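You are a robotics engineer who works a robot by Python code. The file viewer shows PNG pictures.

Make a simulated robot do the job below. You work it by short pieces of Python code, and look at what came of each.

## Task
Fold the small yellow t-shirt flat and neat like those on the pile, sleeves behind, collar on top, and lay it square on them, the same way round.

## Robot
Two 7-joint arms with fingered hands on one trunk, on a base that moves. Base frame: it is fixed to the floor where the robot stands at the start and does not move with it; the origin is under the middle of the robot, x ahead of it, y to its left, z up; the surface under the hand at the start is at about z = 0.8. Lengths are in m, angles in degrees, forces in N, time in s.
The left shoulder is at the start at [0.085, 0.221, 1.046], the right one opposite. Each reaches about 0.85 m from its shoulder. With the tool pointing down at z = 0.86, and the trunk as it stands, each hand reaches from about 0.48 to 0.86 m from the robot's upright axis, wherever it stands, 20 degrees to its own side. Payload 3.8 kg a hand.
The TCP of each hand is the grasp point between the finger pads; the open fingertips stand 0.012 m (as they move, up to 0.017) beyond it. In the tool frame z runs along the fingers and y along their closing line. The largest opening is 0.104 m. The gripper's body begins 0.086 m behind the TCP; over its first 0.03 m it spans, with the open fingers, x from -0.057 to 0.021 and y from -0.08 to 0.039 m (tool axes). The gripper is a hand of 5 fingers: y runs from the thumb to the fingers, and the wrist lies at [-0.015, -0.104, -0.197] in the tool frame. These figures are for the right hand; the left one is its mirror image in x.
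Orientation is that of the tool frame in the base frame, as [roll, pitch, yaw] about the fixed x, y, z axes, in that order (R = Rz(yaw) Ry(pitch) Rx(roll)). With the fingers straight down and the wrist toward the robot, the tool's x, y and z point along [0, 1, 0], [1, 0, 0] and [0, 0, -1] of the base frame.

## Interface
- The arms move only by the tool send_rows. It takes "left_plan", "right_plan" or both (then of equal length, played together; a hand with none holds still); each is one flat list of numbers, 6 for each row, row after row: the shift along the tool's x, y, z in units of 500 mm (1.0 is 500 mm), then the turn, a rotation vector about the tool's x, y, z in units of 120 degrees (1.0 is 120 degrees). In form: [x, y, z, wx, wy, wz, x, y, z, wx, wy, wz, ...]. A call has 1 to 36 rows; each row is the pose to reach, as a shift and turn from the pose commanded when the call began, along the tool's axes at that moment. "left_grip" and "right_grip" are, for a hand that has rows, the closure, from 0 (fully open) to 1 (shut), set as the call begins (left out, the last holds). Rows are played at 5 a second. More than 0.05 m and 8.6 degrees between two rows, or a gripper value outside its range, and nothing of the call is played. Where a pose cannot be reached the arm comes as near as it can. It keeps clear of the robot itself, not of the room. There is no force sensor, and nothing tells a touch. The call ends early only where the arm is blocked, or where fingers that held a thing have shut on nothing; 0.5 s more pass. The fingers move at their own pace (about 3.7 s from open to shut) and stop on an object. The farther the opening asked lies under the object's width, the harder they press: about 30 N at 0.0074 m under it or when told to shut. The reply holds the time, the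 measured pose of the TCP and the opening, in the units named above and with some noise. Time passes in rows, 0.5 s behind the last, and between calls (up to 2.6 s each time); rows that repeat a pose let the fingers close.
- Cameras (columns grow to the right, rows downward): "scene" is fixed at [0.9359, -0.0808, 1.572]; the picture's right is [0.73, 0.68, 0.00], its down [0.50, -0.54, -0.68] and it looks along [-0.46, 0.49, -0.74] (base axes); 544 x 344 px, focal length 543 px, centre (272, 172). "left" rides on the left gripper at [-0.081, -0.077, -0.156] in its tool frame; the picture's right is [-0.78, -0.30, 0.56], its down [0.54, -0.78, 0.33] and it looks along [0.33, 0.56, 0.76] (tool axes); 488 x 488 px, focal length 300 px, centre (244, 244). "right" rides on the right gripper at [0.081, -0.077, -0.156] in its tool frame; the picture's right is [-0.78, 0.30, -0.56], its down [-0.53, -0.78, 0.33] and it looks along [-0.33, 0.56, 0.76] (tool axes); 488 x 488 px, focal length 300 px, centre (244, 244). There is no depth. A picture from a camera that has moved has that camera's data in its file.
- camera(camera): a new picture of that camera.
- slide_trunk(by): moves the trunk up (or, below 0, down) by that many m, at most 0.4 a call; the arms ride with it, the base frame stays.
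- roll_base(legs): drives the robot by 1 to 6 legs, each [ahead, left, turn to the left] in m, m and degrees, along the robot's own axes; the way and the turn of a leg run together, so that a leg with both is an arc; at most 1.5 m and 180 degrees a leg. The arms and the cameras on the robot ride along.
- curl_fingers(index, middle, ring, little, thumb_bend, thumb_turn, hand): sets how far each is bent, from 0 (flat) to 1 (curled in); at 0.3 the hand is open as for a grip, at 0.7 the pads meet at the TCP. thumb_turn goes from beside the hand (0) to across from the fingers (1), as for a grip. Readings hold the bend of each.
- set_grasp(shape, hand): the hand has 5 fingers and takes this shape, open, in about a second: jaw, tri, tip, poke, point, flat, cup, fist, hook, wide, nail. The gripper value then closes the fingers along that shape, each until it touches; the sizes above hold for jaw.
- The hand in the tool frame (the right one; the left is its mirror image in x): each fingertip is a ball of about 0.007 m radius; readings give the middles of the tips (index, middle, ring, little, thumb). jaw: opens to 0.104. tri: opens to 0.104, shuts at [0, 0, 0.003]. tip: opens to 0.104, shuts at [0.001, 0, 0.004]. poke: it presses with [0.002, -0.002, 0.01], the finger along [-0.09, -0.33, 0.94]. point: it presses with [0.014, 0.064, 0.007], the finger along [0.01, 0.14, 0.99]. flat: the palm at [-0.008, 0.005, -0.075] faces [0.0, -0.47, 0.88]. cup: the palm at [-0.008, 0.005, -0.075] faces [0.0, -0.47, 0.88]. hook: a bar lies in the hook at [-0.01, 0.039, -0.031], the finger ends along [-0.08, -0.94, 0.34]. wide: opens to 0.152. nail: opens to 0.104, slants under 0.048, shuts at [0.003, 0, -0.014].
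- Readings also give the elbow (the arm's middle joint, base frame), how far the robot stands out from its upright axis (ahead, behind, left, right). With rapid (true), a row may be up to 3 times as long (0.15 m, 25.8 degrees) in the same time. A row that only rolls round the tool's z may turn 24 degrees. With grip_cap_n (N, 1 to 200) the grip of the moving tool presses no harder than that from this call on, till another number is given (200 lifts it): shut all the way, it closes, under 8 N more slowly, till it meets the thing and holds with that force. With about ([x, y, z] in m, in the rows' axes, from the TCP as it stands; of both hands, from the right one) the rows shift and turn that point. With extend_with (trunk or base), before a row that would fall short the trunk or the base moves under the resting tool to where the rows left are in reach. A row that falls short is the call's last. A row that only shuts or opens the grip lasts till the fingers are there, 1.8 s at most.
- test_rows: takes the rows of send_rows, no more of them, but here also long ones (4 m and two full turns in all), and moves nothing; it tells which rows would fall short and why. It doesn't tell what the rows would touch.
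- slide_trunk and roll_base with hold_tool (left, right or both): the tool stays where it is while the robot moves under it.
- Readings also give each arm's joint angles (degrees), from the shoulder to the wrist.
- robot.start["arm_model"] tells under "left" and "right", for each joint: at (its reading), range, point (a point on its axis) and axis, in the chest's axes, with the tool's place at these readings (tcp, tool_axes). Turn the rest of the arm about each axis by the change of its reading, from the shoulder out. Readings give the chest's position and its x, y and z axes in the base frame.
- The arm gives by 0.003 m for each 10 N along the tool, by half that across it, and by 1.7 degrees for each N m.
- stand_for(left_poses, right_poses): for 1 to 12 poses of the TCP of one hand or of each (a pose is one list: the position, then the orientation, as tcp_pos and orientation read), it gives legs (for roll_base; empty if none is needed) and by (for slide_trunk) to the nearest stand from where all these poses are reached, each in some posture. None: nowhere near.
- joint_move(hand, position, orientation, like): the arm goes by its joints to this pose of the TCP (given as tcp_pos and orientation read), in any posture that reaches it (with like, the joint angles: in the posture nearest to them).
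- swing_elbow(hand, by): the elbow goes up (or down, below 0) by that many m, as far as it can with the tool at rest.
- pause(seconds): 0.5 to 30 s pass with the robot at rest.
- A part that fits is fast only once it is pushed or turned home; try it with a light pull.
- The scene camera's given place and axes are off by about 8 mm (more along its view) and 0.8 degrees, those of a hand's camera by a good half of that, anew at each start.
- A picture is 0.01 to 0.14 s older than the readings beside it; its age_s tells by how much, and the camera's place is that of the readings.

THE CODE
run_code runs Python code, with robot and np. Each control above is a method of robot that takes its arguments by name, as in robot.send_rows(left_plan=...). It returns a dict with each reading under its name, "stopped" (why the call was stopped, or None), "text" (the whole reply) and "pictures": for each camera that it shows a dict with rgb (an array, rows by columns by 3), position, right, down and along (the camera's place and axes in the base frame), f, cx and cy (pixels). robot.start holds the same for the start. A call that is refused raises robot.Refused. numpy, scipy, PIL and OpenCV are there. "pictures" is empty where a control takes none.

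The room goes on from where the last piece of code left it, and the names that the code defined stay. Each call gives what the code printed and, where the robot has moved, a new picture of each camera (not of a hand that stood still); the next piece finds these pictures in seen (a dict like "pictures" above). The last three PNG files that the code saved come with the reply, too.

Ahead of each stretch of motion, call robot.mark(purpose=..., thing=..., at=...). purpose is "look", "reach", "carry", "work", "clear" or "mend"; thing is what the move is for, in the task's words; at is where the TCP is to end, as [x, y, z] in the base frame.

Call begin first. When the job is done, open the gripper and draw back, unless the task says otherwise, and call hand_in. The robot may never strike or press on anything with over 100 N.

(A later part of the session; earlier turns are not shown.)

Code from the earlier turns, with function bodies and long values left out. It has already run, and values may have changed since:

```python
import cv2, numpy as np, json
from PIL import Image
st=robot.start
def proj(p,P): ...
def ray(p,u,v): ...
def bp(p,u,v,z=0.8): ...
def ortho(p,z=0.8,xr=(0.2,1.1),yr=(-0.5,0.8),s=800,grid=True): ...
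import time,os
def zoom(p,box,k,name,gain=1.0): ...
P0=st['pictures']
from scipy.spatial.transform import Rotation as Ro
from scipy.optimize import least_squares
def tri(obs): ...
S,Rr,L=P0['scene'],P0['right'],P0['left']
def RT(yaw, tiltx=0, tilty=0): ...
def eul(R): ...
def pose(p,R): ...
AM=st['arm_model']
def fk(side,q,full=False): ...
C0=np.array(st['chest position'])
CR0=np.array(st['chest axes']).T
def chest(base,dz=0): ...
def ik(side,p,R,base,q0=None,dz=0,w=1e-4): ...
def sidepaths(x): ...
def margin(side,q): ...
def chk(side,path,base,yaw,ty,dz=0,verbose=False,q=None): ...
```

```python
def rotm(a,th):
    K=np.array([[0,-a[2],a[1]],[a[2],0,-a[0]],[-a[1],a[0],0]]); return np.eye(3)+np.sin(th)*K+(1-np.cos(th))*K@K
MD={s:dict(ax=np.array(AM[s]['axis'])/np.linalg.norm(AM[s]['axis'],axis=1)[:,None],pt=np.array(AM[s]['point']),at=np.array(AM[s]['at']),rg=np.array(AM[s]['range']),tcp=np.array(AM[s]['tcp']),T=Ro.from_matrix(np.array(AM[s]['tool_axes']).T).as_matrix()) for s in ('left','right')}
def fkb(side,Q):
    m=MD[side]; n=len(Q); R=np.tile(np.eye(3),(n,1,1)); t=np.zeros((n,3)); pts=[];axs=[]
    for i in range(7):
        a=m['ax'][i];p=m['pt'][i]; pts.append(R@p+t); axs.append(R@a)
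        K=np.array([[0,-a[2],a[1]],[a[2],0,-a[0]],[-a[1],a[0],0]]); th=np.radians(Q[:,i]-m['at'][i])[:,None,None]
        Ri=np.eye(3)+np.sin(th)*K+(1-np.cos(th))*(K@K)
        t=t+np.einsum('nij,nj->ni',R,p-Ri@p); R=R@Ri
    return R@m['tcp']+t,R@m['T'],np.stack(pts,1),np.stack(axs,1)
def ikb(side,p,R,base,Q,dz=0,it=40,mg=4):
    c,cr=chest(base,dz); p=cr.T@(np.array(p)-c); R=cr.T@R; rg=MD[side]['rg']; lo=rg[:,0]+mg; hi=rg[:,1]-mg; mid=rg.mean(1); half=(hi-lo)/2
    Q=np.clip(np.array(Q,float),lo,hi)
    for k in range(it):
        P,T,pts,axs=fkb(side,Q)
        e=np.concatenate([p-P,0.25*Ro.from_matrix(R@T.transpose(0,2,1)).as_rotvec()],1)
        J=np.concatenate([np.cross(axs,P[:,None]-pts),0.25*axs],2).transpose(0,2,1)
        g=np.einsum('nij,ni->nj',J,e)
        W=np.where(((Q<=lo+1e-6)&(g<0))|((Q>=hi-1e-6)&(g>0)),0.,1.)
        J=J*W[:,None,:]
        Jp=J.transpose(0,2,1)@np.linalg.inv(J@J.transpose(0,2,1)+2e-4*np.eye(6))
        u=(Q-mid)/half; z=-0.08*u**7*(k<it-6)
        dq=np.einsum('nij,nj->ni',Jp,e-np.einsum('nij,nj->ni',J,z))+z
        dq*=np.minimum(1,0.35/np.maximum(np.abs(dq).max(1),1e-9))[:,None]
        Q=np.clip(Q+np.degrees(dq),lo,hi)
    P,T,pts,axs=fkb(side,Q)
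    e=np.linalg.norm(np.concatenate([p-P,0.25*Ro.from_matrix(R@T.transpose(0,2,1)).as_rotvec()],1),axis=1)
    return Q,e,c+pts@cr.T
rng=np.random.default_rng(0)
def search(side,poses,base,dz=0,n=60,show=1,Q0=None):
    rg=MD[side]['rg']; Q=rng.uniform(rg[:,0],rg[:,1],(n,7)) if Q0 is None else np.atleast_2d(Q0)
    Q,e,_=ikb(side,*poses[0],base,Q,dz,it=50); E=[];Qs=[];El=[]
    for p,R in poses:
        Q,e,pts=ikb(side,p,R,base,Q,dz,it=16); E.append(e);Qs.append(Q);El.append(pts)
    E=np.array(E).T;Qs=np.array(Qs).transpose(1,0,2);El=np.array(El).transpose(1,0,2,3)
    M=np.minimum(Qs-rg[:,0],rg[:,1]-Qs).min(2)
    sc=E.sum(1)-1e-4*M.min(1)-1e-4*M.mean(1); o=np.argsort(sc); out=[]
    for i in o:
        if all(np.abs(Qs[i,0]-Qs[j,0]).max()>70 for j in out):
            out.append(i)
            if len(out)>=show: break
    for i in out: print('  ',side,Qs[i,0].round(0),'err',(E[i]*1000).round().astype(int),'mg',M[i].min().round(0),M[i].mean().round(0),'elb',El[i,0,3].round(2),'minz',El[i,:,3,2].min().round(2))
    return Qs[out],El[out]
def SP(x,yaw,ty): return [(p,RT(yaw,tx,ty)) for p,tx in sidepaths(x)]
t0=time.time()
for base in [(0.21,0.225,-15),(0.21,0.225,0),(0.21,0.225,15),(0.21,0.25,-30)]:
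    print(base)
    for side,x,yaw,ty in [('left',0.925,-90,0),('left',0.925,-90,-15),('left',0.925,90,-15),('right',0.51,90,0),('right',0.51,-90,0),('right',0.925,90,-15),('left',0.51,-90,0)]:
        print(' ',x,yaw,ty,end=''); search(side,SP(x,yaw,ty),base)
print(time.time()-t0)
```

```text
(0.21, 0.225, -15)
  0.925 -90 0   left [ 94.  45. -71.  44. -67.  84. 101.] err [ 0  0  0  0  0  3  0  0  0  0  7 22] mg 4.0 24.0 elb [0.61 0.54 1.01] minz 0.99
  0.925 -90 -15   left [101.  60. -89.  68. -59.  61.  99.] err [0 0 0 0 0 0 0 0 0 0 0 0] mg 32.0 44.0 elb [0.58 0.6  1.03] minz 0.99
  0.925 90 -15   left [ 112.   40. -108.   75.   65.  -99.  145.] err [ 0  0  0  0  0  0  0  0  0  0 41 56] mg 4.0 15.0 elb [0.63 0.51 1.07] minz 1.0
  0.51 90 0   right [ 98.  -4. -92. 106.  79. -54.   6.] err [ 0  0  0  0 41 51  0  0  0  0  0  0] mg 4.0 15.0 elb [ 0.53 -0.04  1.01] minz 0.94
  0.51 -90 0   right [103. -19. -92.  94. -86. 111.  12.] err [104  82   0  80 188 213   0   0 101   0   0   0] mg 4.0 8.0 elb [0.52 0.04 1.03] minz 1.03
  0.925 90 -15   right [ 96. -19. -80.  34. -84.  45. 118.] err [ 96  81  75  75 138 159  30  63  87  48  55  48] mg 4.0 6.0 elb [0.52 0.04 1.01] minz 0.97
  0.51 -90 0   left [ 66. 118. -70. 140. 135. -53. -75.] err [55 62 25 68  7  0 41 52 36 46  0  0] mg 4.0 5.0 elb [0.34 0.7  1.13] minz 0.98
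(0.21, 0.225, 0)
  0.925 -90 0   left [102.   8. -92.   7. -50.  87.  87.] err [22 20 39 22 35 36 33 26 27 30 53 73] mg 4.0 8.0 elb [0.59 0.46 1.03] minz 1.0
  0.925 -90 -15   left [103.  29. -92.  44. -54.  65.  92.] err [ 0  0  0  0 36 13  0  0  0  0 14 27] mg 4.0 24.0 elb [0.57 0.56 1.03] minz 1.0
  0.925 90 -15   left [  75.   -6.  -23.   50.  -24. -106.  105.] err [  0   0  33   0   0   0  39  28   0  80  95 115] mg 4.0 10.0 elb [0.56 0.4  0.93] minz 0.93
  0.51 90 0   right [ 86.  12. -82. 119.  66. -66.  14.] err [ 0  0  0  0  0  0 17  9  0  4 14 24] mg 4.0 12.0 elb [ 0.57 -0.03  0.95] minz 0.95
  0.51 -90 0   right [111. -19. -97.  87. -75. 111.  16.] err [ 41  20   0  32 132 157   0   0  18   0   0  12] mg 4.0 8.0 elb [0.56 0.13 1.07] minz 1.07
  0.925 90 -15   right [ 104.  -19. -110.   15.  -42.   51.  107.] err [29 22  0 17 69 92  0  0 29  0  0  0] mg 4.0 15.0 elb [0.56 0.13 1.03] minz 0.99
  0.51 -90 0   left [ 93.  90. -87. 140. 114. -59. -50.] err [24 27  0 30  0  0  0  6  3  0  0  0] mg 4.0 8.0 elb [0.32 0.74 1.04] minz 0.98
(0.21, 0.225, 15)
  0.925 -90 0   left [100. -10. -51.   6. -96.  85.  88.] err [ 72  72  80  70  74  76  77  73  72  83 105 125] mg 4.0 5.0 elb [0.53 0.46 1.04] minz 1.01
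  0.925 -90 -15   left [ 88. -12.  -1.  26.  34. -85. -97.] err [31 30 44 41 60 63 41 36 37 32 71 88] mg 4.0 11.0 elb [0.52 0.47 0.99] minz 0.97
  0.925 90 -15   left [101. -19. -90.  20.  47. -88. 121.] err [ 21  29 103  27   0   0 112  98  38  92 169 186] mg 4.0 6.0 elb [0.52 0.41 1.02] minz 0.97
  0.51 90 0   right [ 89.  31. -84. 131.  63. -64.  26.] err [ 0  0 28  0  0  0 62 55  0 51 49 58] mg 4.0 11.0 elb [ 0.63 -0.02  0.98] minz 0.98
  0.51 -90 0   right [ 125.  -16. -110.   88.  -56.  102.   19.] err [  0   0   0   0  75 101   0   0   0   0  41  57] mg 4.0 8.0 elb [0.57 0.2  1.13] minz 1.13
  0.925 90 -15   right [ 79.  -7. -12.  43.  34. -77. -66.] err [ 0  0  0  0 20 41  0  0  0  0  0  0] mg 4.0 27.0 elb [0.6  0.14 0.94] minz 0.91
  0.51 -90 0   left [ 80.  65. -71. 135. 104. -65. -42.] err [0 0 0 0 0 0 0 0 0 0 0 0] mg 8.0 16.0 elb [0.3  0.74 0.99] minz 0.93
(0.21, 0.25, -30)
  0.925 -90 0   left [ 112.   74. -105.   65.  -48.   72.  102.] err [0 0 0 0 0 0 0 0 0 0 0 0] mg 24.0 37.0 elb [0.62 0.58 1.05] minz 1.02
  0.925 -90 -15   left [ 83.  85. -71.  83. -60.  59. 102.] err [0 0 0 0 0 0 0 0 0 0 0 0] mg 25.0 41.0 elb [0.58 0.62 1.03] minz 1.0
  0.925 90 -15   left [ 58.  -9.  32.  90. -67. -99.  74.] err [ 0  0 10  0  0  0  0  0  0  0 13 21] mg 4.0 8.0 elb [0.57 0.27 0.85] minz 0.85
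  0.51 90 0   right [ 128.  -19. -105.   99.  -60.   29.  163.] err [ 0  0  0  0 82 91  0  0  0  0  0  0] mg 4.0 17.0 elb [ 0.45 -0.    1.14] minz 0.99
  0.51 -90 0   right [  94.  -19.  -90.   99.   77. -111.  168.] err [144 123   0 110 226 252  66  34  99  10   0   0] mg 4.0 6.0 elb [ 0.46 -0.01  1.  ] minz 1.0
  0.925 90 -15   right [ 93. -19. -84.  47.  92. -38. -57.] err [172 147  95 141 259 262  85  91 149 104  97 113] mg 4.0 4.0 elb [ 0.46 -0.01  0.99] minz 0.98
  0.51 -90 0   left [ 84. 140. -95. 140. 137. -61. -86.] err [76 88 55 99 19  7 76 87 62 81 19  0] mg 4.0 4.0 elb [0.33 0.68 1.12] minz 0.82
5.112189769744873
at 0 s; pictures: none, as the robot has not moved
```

```python
def SP2(x,yaw,ty,tl,tr):
    z=0.815
    L_=[((x,0.395,z),0),((x,0.365,z),0),((x,0.22,z+0.165),0),((x,0.29,z+0.09),tl*.66),((x,0.385,z+0.01),tl),((x,0.41,z+0.06),tl),
            ((x,0.191,z),0),((x,0.22,z),0),((x,0.37,z+0.165),0),((x,0.30,z+0.09),tr*.66),((x,0.21,z+0.01),tr),((x,0.18,z+0.06),tr)]
    return [(p,RT(yaw,tx,ty)) for p,tx in L_]
for base in [(0.21,0.225,-15),(0.21,0.225,-10),(0.21,0.25,-10),(0.21,0.25,-15),(0.19,0.25,-18),(0.215,0.24,-12)]:
    print(base)
    for side,x,yaw,ty,tl,tr in [('left',0.925,-90,-8,-30,20),('right',0.51,90,0,-20,30)]:
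        search(side,SP2(x,yaw,ty,tl,tr),base,n=100,show=3)
```

```text
(0.21, 0.225, -15)
   left [105.  54. -96.  59. -52.  68.  98.] err [0 0 0 0 0 0 0 0 0 0 0 0] mg 30.0 42.0 elb [0.59 0.58 1.04] minz 0.99
   left [ 83.  51. -56.  59. 103. -79. -77.] err [0 0 0 0 0 0 0 0 0 0 0 0] mg 21.0 33.0 elb [0.59 0.57 0.98] minz 0.96
   left [  70.   40.  -23.   59. -102.   92.  103.] err [0 0 0 0 0 0 0 0 0 0 0 0] mg 18.0 27.0 elb [0.59 0.54 0.94] minz 0.94
   right [ 96.  -4. -90. 106.  78. -56.   6.] err [0 0 0 0 0 7 0 0 0 0 0 0] mg 4.0 16.0 elb [ 0.52 -0.04  1.  ] minz 0.95
   right [ 149.  -18. -118.  106.  -19.   11.  144.] err [ 0  0  0  0 17 55  0  0  0  0  0  0] mg 4.0 10.0 elb [0.46 0.05 1.22] minz 1.02
   right [  50.  -14.  -65.  106. -135.   93.  166.] err [ 0  0 33 32 26 57  0  0 42  0  0  0] mg 4.0 7.0 elb [0.42 0.04 0.83] minz 0.78
(0.21, 0.225, -10)
   left [105.  44. -97.  51. -50.  69.  96.] err [0 0 0 0 0 0 0 0 0 0 0 0] mg 23.0 37.0 elb [0.59 0.57 1.04] minz 0.99
   left [ 99.  44. -84.  51. 120. -72. -82.] err [0 0 0 0 0 0 0 0 0 0 0 0] mg 22.0 34.0 elb [0.59 0.57 1.02] minz 0.98
   left [  76.   31.  -25.   51. -106.   92.  101.] err [0 0 0 0 0 0 0 0 0 0 0 0] mg 17.0 26.0 elb [0.59 0.52 0.94] minz 0.94
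   right [ 99.   2. -92. 110.  77. -54.  11.] err [0 0 0 0 0 0 0 0 0 0 0 0] mg 5.0 15.0 elb [ 0.55 -0.04  1.01] minz 0.96
   right [ 152.  -15. -121.  110.  -13.    8.  141.] err [ 0  0  0  0 20 22  0  0  0  0  0  0] mg 4.0 8.0 elb [0.47 0.05 1.23] minz 1.03
   right [  42.  -14.  -60.  110. -142.   99.  163.] err [ 0  0 43 42 17 51  0  0 42  0  0  0] mg 4.0 6.0 elb [0.41 0.06 0.81] minz 0.77
(0.21, 0.25, -10)
   left [ 107.   42. -101.   52.  -47.   66.   97.] err [0 0 0 0 0 0 0 0 0 0 0 3] mg 9.0 36.0 elb [0.6  0.58 1.05] minz 0.99
   left [100.  42. -87.  52. 121. -70. -80.] err [0 0 0 0 0 0 0 0 0 0 0 3] mg 9.0 33.0 elb [0.59 0.58 1.03] minz 0.97
   left [  76.   29.  -26.   52. -106.   91.  103.] err [0 0 0 0 0 0 0 0 0 0 0 3] mg 9.0 25.0 elb [0.59 0.54 0.94] minz 0.94
   right [ 95.   7. -89. 115.  75. -57.   9.] err [0 0 0 0 0 0 0 0 0 0 0 0] mg 5.0 15.0 elb [ 0.54 -0.04  0.99] minz 0.96
   right [ 152.  -11. -122.  115.  -12.    8.  137.] err [0 0 0 0 0 0 0 0 0 0 0 0] mg 4.0 9.0 elb [0.47 0.06 1.24] minz 1.03
   right [  46.   -8.  -60.  115. -137.   97.  166.] err [ 0  0 39 42 29 39  0  0 39  0  0  0] mg 4.0 6.0 elb [0.42 0.05 0.81] minz 0.77
(0.21, 0.25, -15)
   left [106.  52. -98.  60. -51.  66. 100.] err [0 0 0 0 0 0 0 0 0 0 0 0] mg 34.0 43.0 elb [0.6  0.6  1.05] minz 0.99
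   left [ 99.  53. -85.  60. 120. -69. -77.] err [0 0 0 0 0 0 0 0 0 0 0 0] mg 26.0 38.0 elb [0.6  0.6  1.03] minz 0.97
   left [  68.   29.   -8.   60. -118.   98.  103.] err [0 0 0 0 0 0 0 0 0 0 0 0] mg 16.0 25.0 elb [0.6  0.52 0.91] minz 0.91
   right [109.   0. -98. 111.  87. -44.   7.] err [0 0 0 0 0 0 0 0 0 0 0 0] mg 7.0 17.0 elb [ 0.52 -0.03  1.06] minz 0.95
   right [ 149.  -14. -119.  111.  -18.   11.  140.] err [0 0 0 0 7 8 0 0 0 0 0 0] mg 4.0 10.0 elb [0.46 0.05 1.23] minz 1.02
   right [ 159.  -19. -123.  111. -142.  -12.  -88.] err [ 0  0 66 54 64 66  9  0 38  0  0 23] mg 4.0 5.0 elb [0.43 0.08 1.25] minz 1.14
(0.19, 0.25, -18)
   left [106.  53. -99.  55. -50.  67.  97.] err [0 0 0 0 0 0 0 0 0 0 0 0] mg 28.0 40.0 elb [0.59 0.58 1.05] minz 1.0
   left [101.  54. -88.  55. 123. -70. -81.] err [0 0 0 0 0 0 0 0 0 0 0 0] mg 25.0 36.0 elb [0.59 0.58 1.03] minz 0.98
   left [  72.   40.  -22.   55. -103.   91.  103.] err [0 0 0 0 0 0 0 0 0 0 0 0] mg 18.0 27.0 elb [0.59 0.54 0.94] minz 0.94
   right [ 90.  -2. -86. 105.  78. -61.  -3.] err [0 0 0 0 0 2 0 0 0 0 0 0] mg 4.0 19.0 elb [ 0.48 -0.03  0.97] minz 0.94
   right [ 143.  -14. -117.  105.  -28.   16.  145.] err [ 0  0  0  0 15 10  0  0  0  0  0  0] mg 4.0 14.0 elb [0.45 0.04 1.21] minz 1.01
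   right [  56.  -11.  -66.  105. -128.   90.  164.] err [ 0  0 77 54 13 39  0  0 24  0  0  0] mg 4.0 10.0 elb [0.41 0.03 0.84] minz 0.8
(0.215, 0.24, -12)
   left [102.  49. -91.  58. -56.  68. 100.] err [0 0 0 0 0 0 0 0 0 0 0 0] mg 31.0 41.0 elb [0.6  0.59 1.03] minz 0.99
   left [ 99.  49. -86.  58. 121. -70. -79.] err [0 0 0 0 0 0 0 0 0 0 0 0] mg 26.0 37.0 elb [0.6  0.59 1.03] minz 0.97
   left [  71.   30.  -16.   58. -112.   95.  103.] err [0 0 0 0 0 0 0 0 0 0 0 0] mg 17.0 26.0 elb [0.6  0.53 0.92] minz 0.92
   right [103.   2. -95. 112.  80. -50.  11.] err [0 0 0 0 0 0 0 0 0 0 0 0] mg 6.0 15.0 elb [ 0.54 -0.04  1.03] minz 0.96
   right [ 152.  -14. -120.  112.  -13.    8.  139.] err [0 0 0 0 9 9 0 0 0 0 0 0] mg 4.0 9.0 elb [0.47 0.06 1.24] minz 1.03
   right [  48.  -10.  -63.  112. -136.   95.  167.] err [ 0  0 40 40 14 48  0  0 41  0  0  0] mg 4.0 6.0 elb [0.43 0.04 0.82] minz 0.77
at 0 s; pictures: none, as the robot has not moved
```

```python
VIEWS=[('s0',k,P0[k]) for k in P0]
def show(r,keys=('stopped','time','left_tcp_pos','left_orientation','left_grip_width','left_joint angles','right_tcp_pos','right_orientation','right_grip_width','right_joint angles','robot x, y, heading','chest position')):
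    for k in keys: print(k,':',r.get(k))
def arc(dx,dy,th):
    t=np.radians(th)
    if abs(t)<1e-6: return [dx,dy,0.0]
    V=np.array([[np.sin(t),-(1-np.cos(t))],[1-np.cos(t),np.sin(t)]])/t
    a=np.linalg.solve(V,[dx,dy]); return [float(a[0]),float(a[1]),float(th)]
robot.mark(purpose='reach',thing='yellow t-shirt, left fold line',at=[0.925,0.395,0.815])
r=robot.roll_base(legs=[arc(0.21,0.24,-15)])
print(r['text']); last=r
```

```text
time: 2.5
left_tcp_pos: [0.7186, 0.5522, 1.0662]
left_orientation: [-179.4, 0.3, 74.5]
left_grip_width: 0.1036
left_shape: jaw
left_bend: [0.3, 0.3, 0.3, 0.3, 0.3, 0.97]
left_fingertips: [[-0.0051, 0.0582, 0.0034], [0.0106, 0.0586, 0.0045], [0.0284, 0.0601, 0.0], [0.0433, 0.057, -0.0187], [0.0009, -0.0587, 0.002]]
left_joint angles: [-30.4, 80.9, 91.0, 113.9, 92.7, -98.5, 15.1]
left_elbow: [0.4179, 0.7089, 1.0342]
right_tcp_pos: [0.6813, 0.0578, 1.1224]
right_orientation: [179.9, 0.0, 74.7]
right_grip_width: 0.1036
right_shape: jaw
right_bend: [0.3, 0.3, 0.3, 0.3, 0.3, 0.97]
right_fingertips: [[0.0058, 0.0579, 0.0031], [-0.0106, 0.0585, 0.0038], [-0.029, 0.059, 0.0002], [-0.0433, 0.0578, -0.0193], [-0.0001, -0.0585, 0.0019]]
right_joint angles: [139.8, 31.8, -81.8, 100.2, -91.0, 97.0, -111.9]
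right_elbow: [0.407, -0.1851, 1.199]
trunk travel left (down, up): [-0.136, 0.32]
robot x, y, heading: [0.2076, 0.2328, -15.5]
stands out: [0.58, 0.38, 0.57, 0.42]
chest position: [0.2568, 0.2203, 1.056]
chest axes: [[0.9295, -0.2566, -0.2649], [0.2659, 0.964, -0.0007], [0.2555, -0.0698, 0.9643]]
at 3 s; pictures: scene, right, left
```

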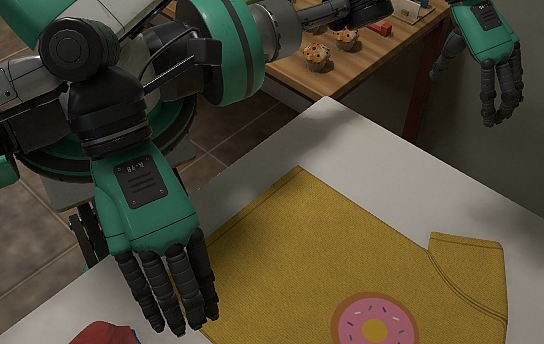

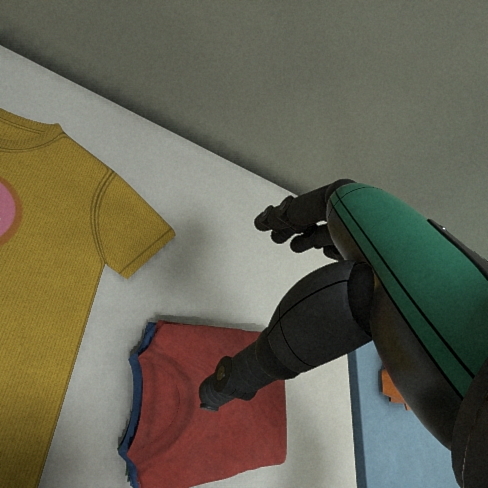

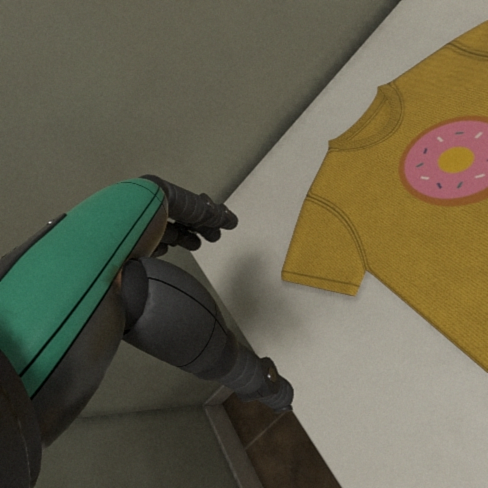

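```python
VIEWS+=[('s1',k,seen[k]) for k in seen]
base=tuple(last['robot x, y, heading'])
ql=np.array(last['left_joint angles']); qr=np.array(last['right_joint angles'])
def preview(side,q0,q1,base):
    c,cr=chest(base); Q=q0+np.linspace(0,1,11)[:,None]*(q1-q0); P,T,pts,_=fkb(side,Q)
    for i in range(11): print('   tcp',(c+cr@P[i]).round(2),'z',(cr@T[i][:,2]).round(2),'elb',(c+cr@pts[i,3]).round(2),'wr',(c+cr@pts[i,5]).round(2))
for like in ([99,53,-85,60,120,-69,-77],[106,52,-98,60,-51,66,100]):
    Q,e,_=ikb('left',(0.85,0.42,1.0),RT(-75,0,-8),base,[like]); print(Q.round(0),e); preview('left',ql,Q[0],base)
for like in ([109,0,-98,111,87,-44,7],):
    Q,e,_=ikb('right',(0.53,0.33,0.97),RT(90,0,0),base,[like]); print(Q.round(0),e); preview('right',qr,Q[0],base)
```

```text
[[115.  72. -78.  86. 114. -78. -46.]] [4.81203444e-16]
   tcp [0.71 0.55 1.07] z [-0.01 -0.   -1.  ] elb [0.42 0.71 1.03] wr [0.62 0.59 1.27]
   tcp [0.73 0.55 1.05] z [-0.03 -0.04 -1.  ] elb [0.42 0.71 1.02] wr [0.64 0.61 1.25]
   tcp [0.74 0.54 1.03] z [-0.05 -0.08 -1.  ] elb [0.43 0.7  1.01] wr [0.66 0.61 1.23]
   tcp [0.75 0.52 1.02] z [-0.05 -0.11 -0.99] elb [0.45 0.7  1.  ] wr [0.69 0.61 1.21]
   tcp [0.77 0.5  1.01] z [-0.06 -0.13 -0.99] elb [0.46 0.69 1.  ] wr [0.71 0.61 1.2 ]
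   tcp [0.78 0.48 1.  ] z [-0.05 -0.14 -0.99] elb [0.48 0.68 1.  ] wr [0.73 0.59 1.19]
   tcp [0.8  0.46 1.  ] z [-0.03 -0.13 -0.99] elb [0.49 0.67 1.01] wr [0.76 0.58 1.18]
   tcp [0.81 0.44 0.99] z [-0.   -0.12 -0.99] elb [0.51 0.67 1.02] wr [0.77 0.56 1.18]
   tcp [0.82 0.42 0.99] z [ 0.03 -0.09 -1.  ] elb [0.52 0.66 1.03] wr [0.79 0.54 1.18]
   tcp [0.84 0.42 1.  ] z [ 0.08 -0.05 -1.  ] elb [0.53 0.65 1.05] wr [0.8  0.53 1.19]
   tcp [0.85 0.42 1.  ] z [ 0.14 -0.   -0.99] elb [0.53 0.65 1.07] wr [0.81 0.52 1.19]
[[126.  72. -91.  86. -62.  76. 133.]] [6.12930474e-16]
   tcp [0.71 0.55 1.07] z [-0.01 -0.   -1.  ] elb [0.42 0.71 1.03] wr [0.62 0.59 1.27]
   tcp [0.8  0.57 1.09] z [ 0.3  -0.12 -0.95] elb [0.42 0.71 1.02] wr [0.64 0.61 1.25]
   tcp [0.87 0.59 1.13] z [ 0.59 -0.16 -0.79] elb [0.44 0.7  1.01] wr [0.67 0.61 1.23]
   tcp [0.91 0.59 1.18] z [ 0.81 -0.17 -0.56] elb [0.45 0.7  1.  ] wr [0.69 0.61 1.21]
   tcp [0.94 0.56 1.23] z [ 0.92 -0.24 -0.31] elb [0.47 0.69 1.  ] wr [0.72 0.6  1.2 ]
   tcp [0.94 0.51 1.27] z [ 0.92 -0.38 -0.12] elb [0.48 0.68 1.  ] wr [0.74 0.58 1.19]
   tcp [0.92 0.43 1.26] z [ 0.82 -0.57 -0.09] elb [0.5  0.67 1.01] wr [0.76 0.56 1.18]
   tcp [0.9  0.36 1.22] z [ 0.66 -0.71 -0.25] elb [0.51 0.67 1.03] wr [0.78 0.54 1.18]
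   tcp [0.88 0.32 1.15] z [ 0.49 -0.68 -0.55] elb [0.52 0.66 1.04] wr [0.79 0.53 1.18]
   tcp [0.86 0.34 1.06] z [ 0.33 -0.42 -0.85] elb [0.53 0.65 1.06] wr [0.8  0.52 1.19]
   tcp [0.85 0.42 1.  ] z [ 0.14 -0.   -0.99] elb [0.53 0.65 1.09] wr [0.81 0.52 1.19]
[[116.   9. -78. 109. 107. -62.  -3.]] [3.88091624e-16]
   tcp [0.68 0.06 1.12] z [ 0. -0. -1.] elb [ 0.4  -0.18  1.2 ] wr [0.57 0.07 1.32]
   tcp [0.64 0.17 1.11] z [-0.2   0.41 -0.89] elb [ 0.42 -0.18  1.19] wr [0.58 0.09 1.3 ]
   tcp [0.59 0.27 1.13] z [-0.42  0.73 -0.54] elb [ 0.43 -0.17  1.19] wr [0.58 0.11 1.29]
   tcp [0.55 0.33 1.19] z [-0.48  0.87 -0.04] elb [ 0.44 -0.16  1.18] wr [0.58 0.12 1.27]
   tcp [0.56 0.36 1.25] z [-0.29  0.86  0.43] elb [ 0.45 -0.15  1.17] wr [0.58 0.14 1.25]
   tcp [0.6  0.37 1.29] z [0.13 0.74 0.66] elb [ 0.46 -0.14  1.16] wr [0.58 0.15 1.24]
   tcp [0.65 0.37 1.27] z [0.58 0.6  0.54] elb [ 0.47 -0.13  1.15] wr [0.57 0.17 1.22]
   tcp [0.69 0.37 1.21] z [0.87 0.48 0.13] elb [ 0.48 -0.13  1.14] wr [0.57 0.18 1.21]
   tcp [0.69 0.37 1.11] z [ 0.83  0.37 -0.41] elb [ 0.49 -0.12  1.13] wr [0.56 0.2  1.19]
   tcp [0.63 0.36 1.02] z [ 0.5   0.22 -0.84] elb [ 0.5  -0.11  1.12] wr [0.55 0.21 1.18]
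   tcp [0.53 0.33 0.97] z [-0. -0. -1.] elb [ 0.5  -0.1   1.11] wr [0.55 0.23 1.17]
at 3 s; pictures: none, as the robot has not moved
```

```python
Q,e,_=ikb('left',(0.87,0.44,0.99),RT(-85,0,-8),base,[[99,53,-85,60,120,-69,-77]]); print(Q.round(0),e)
robot.mark(purpose='reach',thing='yellow t-shirt, left shoulder',at=[0.925,0.395,0.815])
r=robot.joint_move(hand='left',position=[0.87,0.44,0.99],orientation=[float(x) for x in eul(RT(-85,0,-8))],like=[float(x) for x in Q[0]])
show(r); last=r
Q,e,_=ikb('right',(0.53,0.28,0.97),RT(85,0,0),base,[[109,0,-98,111,87,-44,7]]); print(Q.round(0),e)
if r['stopped'] is None:
    robot.mark(purpose='reach',thing='yellow t-shirt, hem',at=[0.51,0.395,0.815])
    r=robot.joint_move(hand='right',position=[0.53,0.28,0.97],orientation=[float(x) for x in eul(RT(85,0,0))],like=[float(x) for x in Q[0]])
    show(r); last=r
```

```text
[[114.  67. -78.  73. 117. -85. -61.]] [2.03893201e-15]
stopped : None
time : 7.1
left_tcp_pos : [0.8711, 0.44, 0.9896]
left_orientation : [179.4, -8.0, 5.0]
left_grip_width : 0.1036
left_joint angles : [110.2, 66.8, -72.3, 74.2, 115.1, -86.6, -60.6]
right_tcp_pos : [0.6808, 0.0576, 1.1227]
right_orientation : [179.9, 0.0, 74.7]
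right_grip_width : 0.1036
right_joint angles : [139.9, 31.8, -81.8, 100.2, -90.9, 97.1, -111.9]
robot x, y, heading : [0.2075, 0.2328, -15.5]
chest position : [0.2562, 0.2196, 1.0561]
[[116.  19. -78. 118. 107. -62.   0.]] [3.06220078e-16]
stopped : None
time : 11.6
left_tcp_pos : [0.8706, 0.4402, 0.9889]
left_orientation : [179.4, -8.0, 5.0]
left_grip_width : 0.1036
left_joint angles : [110.0, 66.8, -72.3, 74.3, 115.1, -86.5, -60.6]
right_tcp_pos : [0.5298, 0.2798, 0.9696]
right_orientation : [-179.9, 0.2, 175.1]
right_grip_width : 0.1036
right_joint angles : [113.7, 18.8, -75.3, 118.3, 104.3, -64.4, 1.6]
robot x, y, heading : [0.2075, 0.2328, -15.5]
chest position : [0.256, 0.2199, 1.0564]
at 12 s; pictures: scene, right, left
```

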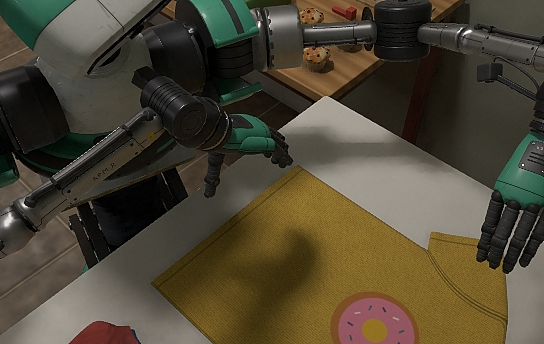

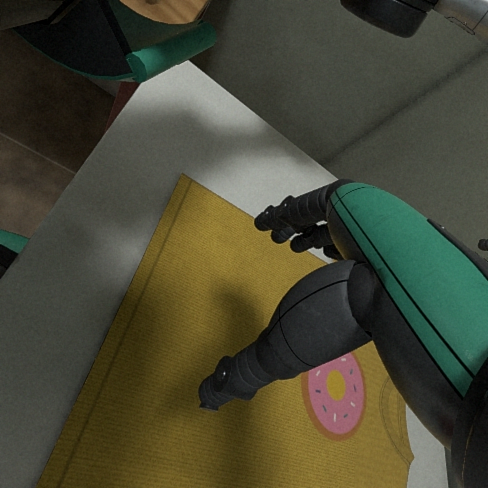

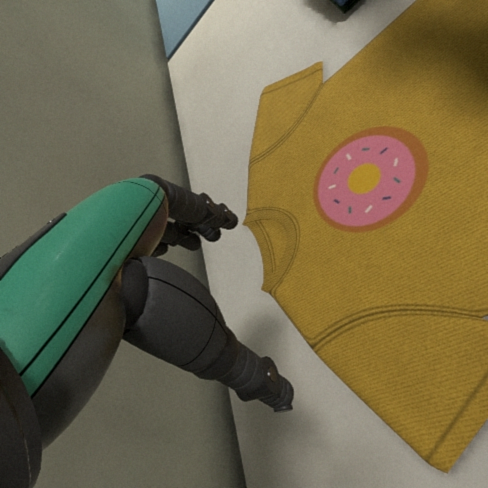

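```python
VIEWS+=[('s2',k,seen[k]) for k in seen]
V={(a,b):p for a,b,p in VIEWS}
OBS={('s0','scene'):dict(donut=(374.5,330.5),hemL=(298,165),hemR=(151,283.5),apL=(428,250),slLo=(501,242),slLi=(431,232),tFL=(326,95.5)),
('s0','right'):dict(donut=(31,70),hemR=(10,294),apR=(128,151),slRo=(191,156),slRi=(141,168),cR=(122,49)),
('s0','left'):dict(donut=(321,102.5),hemL=(312.5,296),apL=(249,171),slLo=(203.5,174),slLi=(237,186),apR=(425,31),slRi=(452,18),cR=(306,40.5),cL=(263,80),tFL=(226,419),tBL=(158,148)),
('s1','right'):dict(apR=(105,264),slRo=(175,235),slRi=(127,278),cR=(58,124)),
('s1','left'):dict(donut=(456,159),apL=(367,271),slLo=(281,279),slLi=(355,295),cL=(329,141),cR=(378,87)),
('s2','right'):dict(hemL=(183,173),donut=(336,386),tFL=(190,61),cR=(414,461)),
('s2','left'):dict(donut=(364,178),slLo=(446,473),cL=(262,289),cR=(243,224),slRo=(262,90),slRi=(321,62),apR=(323,82),tBR=(167,62))}
def donutc(im,u,v):
    f=im.astype(np.float32); m=((f[...,2]/(f[...,0]+1))<0.42).astype(np.uint8)
    n,lab=cv2.connectedComponents(m); yy,xx=np.nonzero(lab==lab[int(v),int(u)]); return xx.mean(),yy.mean(),len(xx)
for k,o in OBS.items():
    if 'donut' in o:
        c=donutc(V[k]['rgb'],*o['donut']); print(k,c)
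        if c[2]<2000: o['donut']=c[:2]
def sheet(OBS,name,h=10,k=7):
    tiles=[]
    for key,o in OBS.items():
        im=cv2.copyMakeBorder(V[key]['rgb'],h,h,h,h,cv2.BORDER_CONSTANT)
        for n,(u,v) in o.items():
            if n=='donut': continue
            iu,iv=int(round(u)),int(round(v)); t=im[iv:iv+2*h+1,iu:iu+2*h+1].astype(np.float32); t=np.clip(t*230/t.max(),0,255).astype(np.uint8)
            t=cv2.resize(t,None,fx=k,fy=k,interpolation=cv2.INTER_CUBIC)
            c=(int((u-iu+h+.5)*k),int((v-iv+h+.5)*k)); cv2.circle(t,c,2,(255,0,0),-1)
            cv2.putText(t,key[0]+key[1][0]+' '+n,(2,12),0,0.45,(0,0,255),1); tiles.append(t)
    while len(tiles)%8: tiles.append(np.zeros_like(tiles[0]))
    Image.fromarray(np.vstack([np.hstack(tiles[i:i+8]) for i in range(0,len(tiles),8)])).save(name)
sheet(OBS,'sheet.png')
```

```text
('s0', 'scene') (np.float64(374.1164835164835), np.float64(330.2681318681319), 455)
('s0', 'right') (np.float64(30.670157068062828), np.float64(70.31937172774869), 382)
('s0', 'left') (np.float64(321.0642201834862), np.float64(102.27522935779817), 218)
('s1', 'left') (np.float64(455.6266471449488), np.float64(159.32650073206443), 683)
('s2', 'right') (np.float64(335.5846560846561), np.float64(384.7116402116402), 378)
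('s2', 'left') (np.float64(363.77150916784205), np.float64(178.13258110014104), 709)
at 12 s; pictures: sheet.png
```

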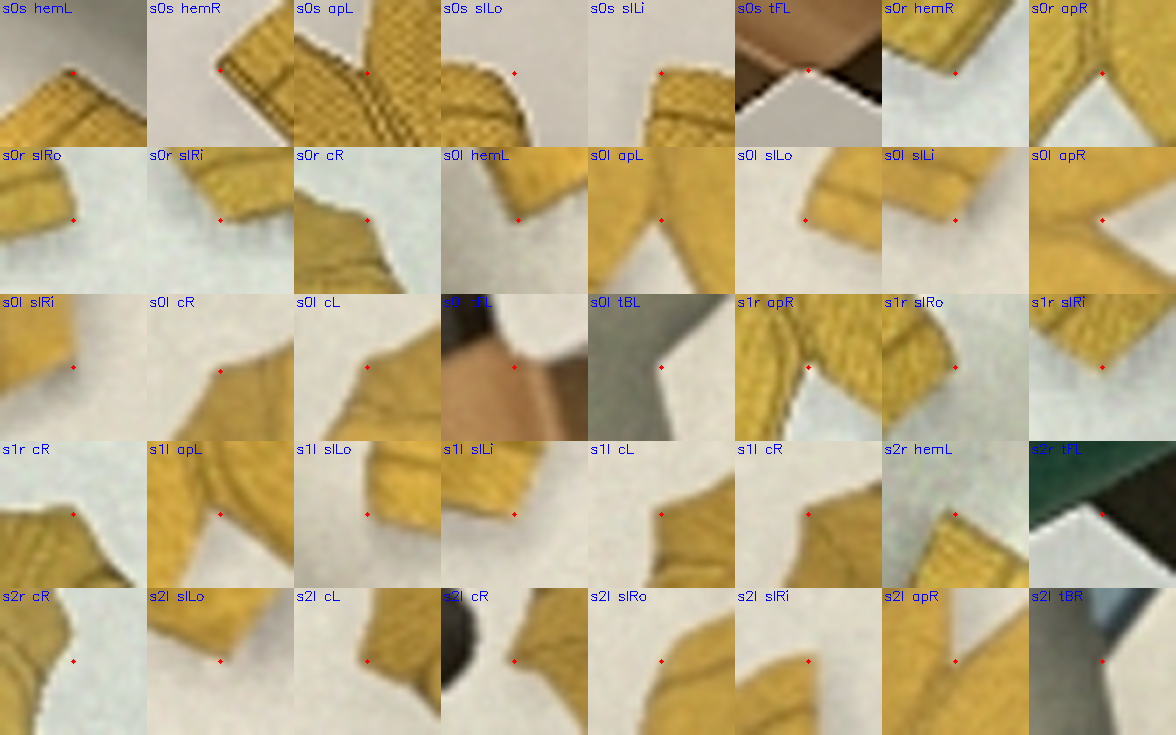

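```python
OBS[('s0','scene')]['slLo']=(500,242);OBS[('s0','left')]['slRi']=(452,17);OBS[('s1','right')]['cR']=(58,123);OBS[('s1','left')]['apL']=(367,270)
OBS[('s2','right')].update(tFL=(188,59),cR=(414,457));OBS[('s2','left')].update(slLo=(447,473),cL=(261,289),slRo=(263,87),slRi=(322,61));OBS[('s0','left')]['tFL']=(227,419)
def corr(p,x,dw=np.zeros(6),odo=None):
    Rc=np.array([p['right'],p['down'],p['along']]).T; Rc=Ro.from_matrix(Rc).as_matrix()
    pos=np.array(p['position'])+Rc@x[:3]+dw[:3]; Rn=Ro.from_rotvec(dw[3:]).as_matrix()@Rc@Ro.from_rotvec(x[3:]).as_matrix()
    if odo is not None:
        Rz=Ro.from_rotvec([0,0,odo[2]]).as_matrix(); pos=Rz@pos+[odo[0],odo[1],0]; Rn=Rz@Rn
    q=dict(p); q.update(position=pos,right=Rn[:,0],down=Rn[:,1],along=Rn[:,2]); return q
def BA(OBS,flat=True):
    names=sorted({n for o in OBS.values() for n in o}); keys=list(OBS); cams=['scene','left','right']
    X0=np.array([np.mean([bp(V[k],*o[n],0.805) for k,o in OBS.items() if n in o],0) for n in names])
    nk=len(keys)
    def unpack(x): return x[:18].reshape(3,6),x[18:21],x[21:21+6*nk].reshape(nk,6),x[21+6*nk:-2].reshape(-1,3),x[-2:]
    def res(x):
        C,odo,D,X,zz=unpack(x); r=[]
        for i,k in enumerate(keys):
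            p=corr(V[k],C[cams.index(k[1])],D[i],odo if (k[0]=='s0' and k[1]!='scene') else None)
            idx=[names.index(n) for n in OBS[k]]; w=np.array([2.5 if n=='donut' else 1.1 for n in OBS[k]])
            r.append(((proj(p,X[idx])[0]-np.array(list(OBS[k].values())))*w[:,None]).ravel())
        r.append(C[0]/np.r_[.006,.006,.012,[.012]*3]); r.append((C[1:]/np.r_[[.004]*3,[.008]*3]).ravel())
        r.append(odo/[.004,.004,.005]); r.append((D/np.r_[[.002]*3,[.004]*3]).ravel())
        r.append(np.array([(X[i,2]-zz[int(n[0]=='t')])/(0.003 if n[0]!='P' else 1) for i,n in enumerate(names)]))
        return np.concatenate(r)
    s=least_squares(res,np.r_[np.zeros(21+6*nk),X0.ravel(),0.805,0.8],x_scale=0.01)
    C,odo,D,X,zz=unpack(s.x); cov=np.linalg.inv(s.jac.T@s.jac)
    print('cost',2*s.cost,'n',len(s.fun)-len(s.x),'z',zz.round(4),np.sqrt(np.diag(cov))[-2:].round(4),'odo',odo.round(4))
    for i,c in enumerate(cams): print(c,(C[i,:3]*1000).round(1),np.degrees(C[i,3:]).round(2))
    for i,k in enumerate(keys): print(k,(D[i,:3]*1000).round(1),np.degrees(D[i,3:]).round(2))
    for n,x in zip(names,X): print(n,x.round(4))
    return dict(zip(cams,C)),dict(zip(names,X)),zz,odo,dict(zip(keys,D))
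CC,PT,ZZ,ODO,DD=BA(OBS)
```

```text
cost 160.251730912799 n 62 z [0.8097 0.8023] [0.0045 0.0069] odo [ 0.0022  0.0065 -0.0065]
scene [ 1.3 -2.9 -5.4] [-0.45 -0.07 -0.13]
left [-1.   3.3  2.7] [ 0.57  0.03 -0.03]
right [-2.9  4.2 -5.2] [-0.17 -0.5  -0.48]
('s0', 'scene') [0.  0.2 0.3] [-0.03 -0.04  0.02]
('s0', 'right') [ 0.5  0.3 -2.1] [-0.06  0.1  -0.25]
('s0', 'left') [ 0.1  1.4 -0.4] [-0.   -0.19 -0.11]
('s1', 'right') [-1.  -0.6 -1.3] [-0.05  0.18 -0.23]
('s1', 'left') [ 0.9 -1.5  0. ] [-0.11 -0.13 -0.26]
('s2', 'right') [-1.1 -1.3  3.7] [0.13 0.16 0.59]
('s2', 'left') [ 0.6  1.6 -0.1] [0.19 0.   0.33]
apL [0.7748 0.4753 0.8082]
apR [0.7754 0.1138 0.8085]
cL [0.9776 0.353  0.809 ]
cR [0.9762 0.2416 0.8113]
donut [0.7962 0.2959 0.81  ]
hemL [0.4827 0.4726 0.8072]
hemR [0.4876 0.1126 0.81  ]
slLi [0.7602 0.5101 0.8102]
slLo [0.8568 0.5715 0.8104]
slRi [0.7613 0.0794 0.8099]
slRo [0.8569 0.0193 0.8117]
tBL [1.0821 0.6791 0.8023]
tBR [ 1.0825 -0.4429  0.8023]
tFL [0.3954 0.6766 0.8023]
at 12 s; pictures: none, as the robot has not moved
```

```python
def projd(p,P,k1=0,fs=0):
    P=np.asarray(P,float); d=P-np.array(p['position']); z=d@np.array(p['along'])
    a=(d@np.array(p['right']))/z; b=(d@np.array(p['down']))/z; s=(1+fs)*(1+k1*np.minimum(a*a+b*b,2))
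    return np.stack([p['cx']+p['f']*a*s,p['cy']+p['f']*b*s],-1),z
def BA(OBS,sk=0.05,sf=0.01,verbose=True):
    names=sorted({n for o in OBS.values() for n in o}); keys=list(OBS); cams=['scene','left','right']
    X0=np.array([np.mean([bp(V[k],*o[n],0.805) for k,o in OBS.items() if n in o],0) for n in names])
    nk=len(keys)
    def unpack(x): return x[:18].reshape(3,6),x[18:21],x[21:21+6*nk].reshape(nk,6),x[21+6*nk:-8].reshape(-1,3),x[-2:],x[-8:-2].reshape(3,2)
    def res(x,pr=False):
        C,odo,D,X,zz,K=unpack(x); r=[]
        for i,k in enumerate(keys):
            ci=cams.index(k[1]); p=corr(V[k],C[ci],D[i],odo if (k[0]=='s0' and k[1]!='scene') else None)
            idx=[names.index(n) for n in OBS[k]]; w=np.array([2.5 if n=='donut' else 1.1 for n in OBS[k]])
            e=projd(p,X[idx],*K[ci])[0]+(-0.5)-np.array(list(OBS[k].values()))
            if pr: print(k,{n:tuple(v.round(1).tolist()) for n,v in zip(OBS[k],e)})
            r.append((e*w[:,None]).ravel())
        r.append(C[0]/np.r_[.006,.006,.012,[.012]*3]); r.append((C[1:]/np.r_[[.004]*3,[.008]*3]).ravel())
        r.append(odo/[.004,.004,.005]); r.append((D/np.r_[[.002]*3,[.004]*3]).ravel()); r.append((K/[sk,sf]).ravel())
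        r.append(np.array([(X[i,2]-zz[int(n[0]=='t')])/(0.003 if n[0]!='P' else 1) for i,n in enumerate(names)]))
        return np.concatenate(r)
    s=least_squares(res,np.r_[np.zeros(21+6*nk),X0.ravel(),np.zeros(6),0.805,0.8],x_scale=0.01)
    C,odo,D,X,zz,K=unpack(s.x); cov=np.linalg.inv(s.jac.T@s.jac); res(s.x,verbose)
    print('cost',2*s.cost,'n',len(s.fun)-len(s.x),'z',zz.round(4),np.sqrt(np.diag(cov))[-2:].round(4),'odo',odo.round(4))
    for i,c in enumerate(cams): print(c,(C[i,:3]*1000).round(1),np.degrees(C[i,3:]).round(2),K[i].round(4))
    for i,k in enumerate(keys): print(k,(D[i,:3]*1000).round(1),np.degrees(D[i,3:]).round(2))
    for n,x in zip(names,X): print(n,x.round(4))
    return dict(zip(cams,C)),dict(zip(names,X)),zz,odo,dict(zip(keys,D)),dict(zip(cams,K))
CC,PT,ZZ,ODO,DD,KK=BA(OBS)
```

```text
('s0', 'scene') {'donut': (0.4, -0.2), 'hemL': (-1.4, -0.8), 'hemR': (-1.1, 0.8), 'apL': (-1.0, -0.1), 'slLo': (-0.4, 0.4), 'slLi': (0.0, 0.2), 'tFL': (2.1, 0.9)}
('s0', 'right') {'donut': (0.4, 0.1), 'hemR': (-0.7, -0.7), 'apR': (-0.6, 0.6), 'slRo': (-0.2, -0.0), 'slRi': (0.0, 0.3), 'cR': (-0.8, -0.8)}
('s0', 'left') {'donut': (0.2, 0.1), 'hemL': (2.2, 2.9), 'apL': (-0.3, 0.2), 'slLo': (-0.6, 0.2), 'slLi': (-0.3, 0.1), 'apR': (-0.1, -0.1), 'slRi': (0.4, -0.7), 'cR': (-1.5, 0.6), 'cL': (-0.3, -0.5), 'tFL': (-1.4, -3.0), 'tBL': (0.0, -0.0)}
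('s1', 'right') {'apR': (0.1, -0.5), 'slRo': (0.2, 0.5), 'slRi': (-0.9, 0.1), 'cR': (0.6, 0.5)}
('s1', 'left') {'donut': (-0.0, 0.2), 'apL': (-0.6, -0.4), 'slLo': (0.2, -0.1), 'slLi': (0.1, -0.0), 'cL': (0.4, -0.7), 'cR': (0.2, -0.3)}
('s2', 'right') {'hemL': (4.3, 1.1), 'donut': (0.1, -0.1), 'tFL': (-4.6, -1.9), 'cR': (-0.9, 1.0)}
('s2', 'left') {'donut': (0.0, -0.2), 'slLo': (-0.1, 0.1), 'cL': (0.6, 0.6), 'cR': (-0.2, 0.2), 'slRo': (-0.1, 0.4), 'slRi': (-0.2, 0.5), 'apR': (-0.3, -0.3), 'tBR': (0.0, -0.0)}
cost 155.4387646707705 n 62 z [0.8113 0.8053] [0.0048 0.0073] odo [ 0.002   0.0059 -0.0066]
scene [ 1.4 -3.8 -6. ] [-0.42 -0.15 -0.15] [ 0.0191 -0.0036]
left [-1.   3.3  0.3] [ 0.75 -0.11 -0.05] [-0.0039  0.008 ]
right [-2.6  3.4 -1.7] [-0.16 -0.5  -0.48] [ 0.0041 -0.0139]
('s0', 'scene') [-0.   0.2  0.4] [-0.03 -0.03  0.02]
('s0', 'right') [ 0.5  0.3 -2. ] [-0.04  0.11 -0.25]
('s0', 'left') [-0.   1.2 -0.2] [ 0.05 -0.2  -0.11]
('s1', 'right') [-0.9 -0.7 -1.3] [-0.08  0.18 -0.21]
('s1', 'left') [ 0.6 -1.7  0.2] [-0.15 -0.11 -0.26]
('s2', 'right') [-1.  -0.9  3. ] [0.13 0.17 0.57]
('s2', 'left') [ 0.8  1.6 -0.1] [0.14 0.   0.31]
apL [0.7748 0.4748 0.8097]
apR [0.7751 0.1136 0.8101]
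cL [0.9767 0.3528 0.8109]
cR [0.9756 0.2415 0.813 ]
donut [0.7961 0.2956 0.8114]
hemL [0.483  0.4718 0.8093]
hemR [0.4875 0.1118 0.8113]
slLi [0.7602 0.5095 0.8117]
slLo [0.8562 0.5707 0.8121]
slRi [0.761  0.0791 0.8116]
slRo [0.8567 0.0192 0.8133]
tBL [1.0789 0.6769 0.8053]
tBR [ 1.0808 -0.4398  0.8053]
tFL [0.3961 0.6744 0.8053]
at 12 s; pictures: none, as the robot has not moved
```

```python
OBS[('s2','right')].pop('tFL')
CC,PT,ZZ,ODO,DD,KK=BA(OBS,sk=0.01,sf=0.003)
```

```text
('s0', 'scene') {'donut': (0.2, -0.1), 'hemL': (0.0, -0.2), 'hemR': (-0.4, 0.3), 'apL': (-0.8, -0.1), 'slLo': (-0.1, 0.4), 'slLi': (0.2, 0.1), 'tFL': (0.1, -0.1)}
('s0', 'right') {'donut': (0.0, 0.1), 'hemR': (-0.2, -0.3), 'apR': (-0.4, 0.3), 'slRo': (0.1, -0.2), 'slRi': (0.3, 0.0), 'cR': (-0.1, -0.5)}
('s0', 'left') {'donut': (0.2, 0.1), 'hemL': (-0.1, -0.3), 'apL': (-0.3, 0.0), 'slLo': (-0.4, -0.1), 'slLi': (-0.2, -0.0), 'apR': (-0.2, 0.3), 'slRi': (0.2, -0.2), 'cR': (-0.4, 0.2), 'cL': (-0.1, -0.8), 'tFL': (0.1, -0.0), 'tBL': (-0.0, -0.0)}
('s1', 'right') {'apR': (0.3, -0.2), 'slRo': (0.3, 0.2), 'slRi': (-0.5, 0.4), 'cR': (0.0, 0.1)}
('s1', 'left') {'donut': (0.0, 0.2), 'apL': (-0.5, -0.3), 'slLo': (0.3, -0.1), 'slLi': (0.2, 0.1), 'cL': (0.0, -0.6), 'cR': (0.2, -0.5)}
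('s2', 'right') {'hemL': (-0.2, -0.1), 'donut': (0.1, -0.1), 'cR': (-0.4, 0.3)}
('s2', 'left') {'donut': (-0.2, -0.1), 'slLo': (0.1, 0.1), 'cL': (0.8, 0.5), 'cR': (-0.1, 0.2), 'slRo': (0.4, 0.4), 'slRi': (-0.2, 0.4), 'apR': (-0.4, -0.3), 'tBR': (-0.0, 0.0)}
cost 24.933192939670164 n 60 z [0.8095 0.8   ] [0.0046 0.0078] odo [ 0.0006  0.0012 -0.0011]
scene [ 1.9  0.5 -8.4] [-0.29 -0.42 -0.51] [-0.0004 -0.0004]
left [-0.1 -0.5 -0.3] [ 0.22 -0.11 -0.3 ] [-0.0025 -0.0003]
right [-3.4  2.9 -1.3] [-0.41 -0.29 -0.21] [ 0.0028 -0.0004]
('s0', 'scene') [ 0.3 -0.   0.1] [-0.02 -0.02  0.07]
('s0', 'right') [-0.3  0.7 -0.4] [0.04 0.04 0.04]
('s0', 'left') [ 0.4 -0.4  0.6] [ 0.05 -0.16 -0.08]
('s1', 'right') [-1.5 -0.4 -0.5] [-0.04  0.18 -0.07]
('s1', 'left') [-0.2 -1.2  0.1] [-0.13 -0.06 -0.22]
('s2', 'right') [-0.4  0.7  0.4] [0.07 0.04 0.04]
('s2', 'left') [ 1.6  0.6 -0.4] [ 0.12 -0.01  0.36]
apL [0.7725 0.4735 0.8078]
apR [0.7757 0.1107 0.8093]
cL [0.9771 0.3524 0.8088]
cR [0.9784 0.2384 0.8089]
donut [0.7955 0.293  0.8098]
hemL [0.4837 0.4677 0.8083]
hemR [0.488  0.1084 0.8094]
slLi [0.7575 0.5084 0.8097]
slLo [0.854  0.5711 0.8099]
slRi [0.7617 0.0763 0.811 ]
slRo [0.8578 0.0164 0.8116]
tBL [1.0808 0.6841 0.8   ]
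tBR [ 1.0918 -0.4544  0.8   ]
tFL [0.3831 0.6727 0.8   ]
at 12 s; pictures: none, as the robot has not moved
```

```python
def cal(p,cam,key=None):
    q=corr(p,CC[cam],DD[key] if key else np.zeros(6),ODO if (key and key[0]=='s0' and cam!='scene') else None); q['cx']=p['cx']-0.5; q['cy']=p['cy']-0.5; return q
a=cal(V[('s0','right')],'right',('s0','right')); b=cal(V[('s1','right')],'right',('s1','right')); c=cal(V[('s0','scene')],'scene',('s0','scene'))
print(tri([(a,158.3,196.5),(b,157,321)]),tri([(a,134,212.5),(b,139,354)]),tri([(a,125,216),(b,129,356)]),tri([(a,95,277.5),(b,118,451)]))
ims=[ortho(p,0.85,(0.44,0.8),(-0.27,0.1),1400) for p in (a,b,c)]
Image.fromarray(np.clip(np.hstack(ims)*1.4,0,255).astype(np.uint8)).save('pile.png')
```

```text
(array([0.7018, 0.0284, 0.8541]), [array([-0.9, -0. ]), array([ 1. , -0.4])]) (array([0.6558, 0.0434, 0.8512]), [array([0.2, 0. ]), array([-0.2,  0.1])]) (array([0.6528, 0.0511, 0.8322]), [array([0.4, 0. ]), array([-0.4,  0.2])]) (array([0.5469, 0.0372, 0.8348]), [array([-0.2,  0. ]), array([ 0.2, -0.1])])
at 12 s; pictures: pile.png
```

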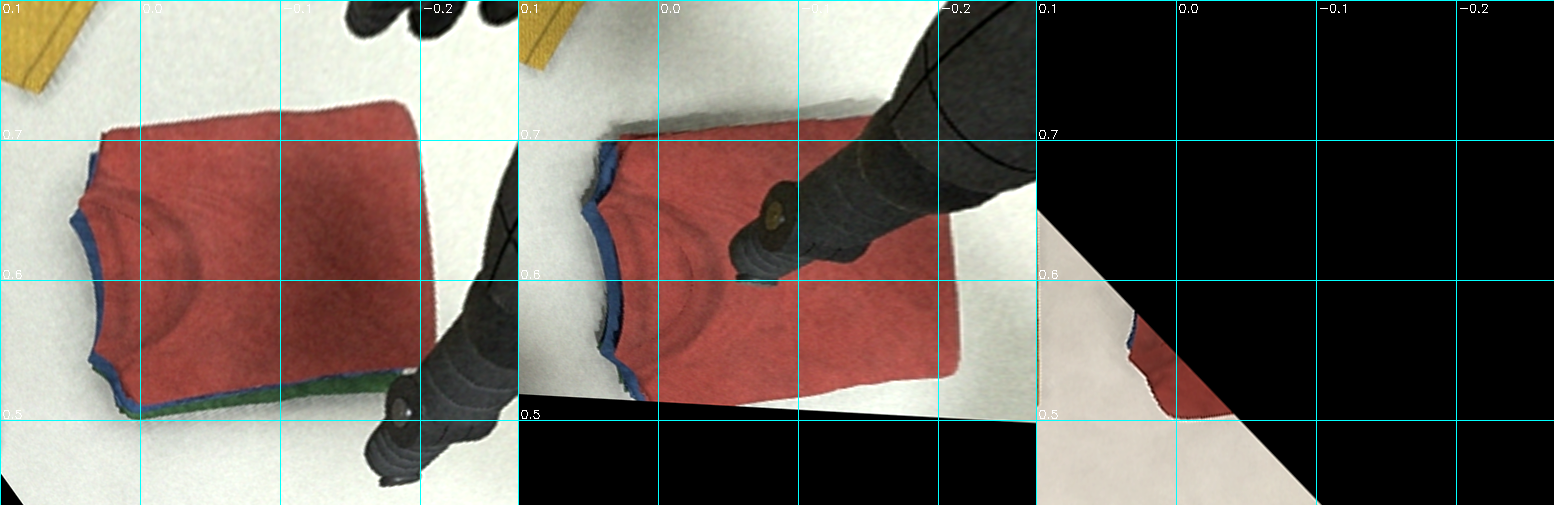

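```python
im=ortho(cal(V[('s2','left')],'left',('s2','left')),0.809,(0.7,1.03),(0.0,0.6),1800); Image.fromarray(np.clip(im*1.3,0,255).astype(np.uint8)).save('o.png')
from scipy.spatial.transform import Slerp
from scipy.interpolate import PchipInterpolator
CMD={'left':(np.array([0.87,0.44,0.99]),RT(-85,0,-8)),'right':(np.array([0.53,0.28,0.97]),RT(85,0,0))}
def rows_for(side,poses):
    p0,R0=CMD[side]; out=[]
    for p,R in poses:
        out+=list(R0.T@(np.array(p)-p0)/0.5)+list(np.degrees(Ro.from_matrix(R0.T@R).as_rotvec())/120)
    return [float(x) for x in out]
def path(side,way,n,ease=True,tt=None):
    # smooth path from the commanded pose through way points [(p,R),...], n rows
    P=np.array([CMD[side][0]]+[np.array(w[0],float) for w in way]); Rs=Ro.from_matrix([CMD[side][1]]+[w[1] for w in way])
    if tt is None:
        d=np.linalg.norm(np.diff(P,axis=0),axis=1)+0.15*(Rs[1:]*Rs[:-1].inv()).magnitude()+1e-4; tt=np.r_[0,np.cumsum(d)]/d.sum()
    s=np.arange(1,n+1)/n
    if ease: s=0.5*s+0.5*(3*s**2-2*s**3)
    s=np.clip(s,0,1); tt=np.array(tt,float); tt[-1]=1.0
    return list(zip(PchipInterpolator(tt,P)(s),Slerp(tt,Rs)(s).as_matrix()))
def meas(r,side): return np.array(r[side+'_tcp_pos']),Ro.from_euler('xyz',r[side+'_orientation'],degrees=True).as_matrix()
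def report(r):
    print('t',r['time'],'stopped',r['stopped'])
    for s in ('left','right'):
        p,R=meas(r,s); print(' ',s,'cmd',CMD[s][0].round(4),'err mm',((p-CMD[s][0])*1000).round(1),'rot',np.degrees(Ro.from_matrix(R@CMD[s][1].T).as_rotvec()).round(1),'w',r[s+'_grip_width'],'q',np.round(r[s+'_joint angles']).astype(int).tolist())
        print('     tips',r[s+'_fingertips'])
def test(L=None,R=None):
    kw={}
    if L: kw['left_plan']=rows_for('left',L)
    if R: kw['right_plan']=rows_for('right',R)
    t=robot.test_rows(**kw); print(t['text']); return t
def go(L=None,R=None,gl=None,gr=None,**kw):
    global last
    if L: kw['left_plan']=rows_for('left',L)
    if R: kw['right_plan']=rows_for('right',R)
    if gl is not None: kw['left_grip']=gl
    if gr is not None: kw['right_grip']=gr
    r=robot.send_rows(**kw); last=r
    if L: CMD['left']=(np.array(L[-1][0]),L[-1][1])
    if R: CMD['right']=(np.array(R[-1][0]),R[-1][1])
    report(r); return r
RL=RT(-90,0,-8); RR=RT(90,0,0)
Lp=path('left',[((0.912,0.40,0.89),RL),((0.918,0.396,0.845),RL)],9); Rp=path('right',[((0.51,0.38,0.89),RR),((0.507,0.39,0.845),RR)],9)
test(Lp,Rp)
```

```text
every row is in reach
left fingertips at the last pose, as now bent (base frame): [[0.912, 0.338, 0.841], [0.929, 0.337, 0.843], [0.946, 0.336, 0.849], [0.958, 0.339, 0.87], [0.918, 0.455, 0.843]]
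right fingertips at the last pose, as now bent (base frame): [[0.501, 0.448, 0.842], [0.518, 0.449, 0.841], [0.535, 0.449, 0.845], [0.55, 0.447, 0.864], [0.507, 0.331, 0.843]]
at 12 s; pictures: scene, o.png
```

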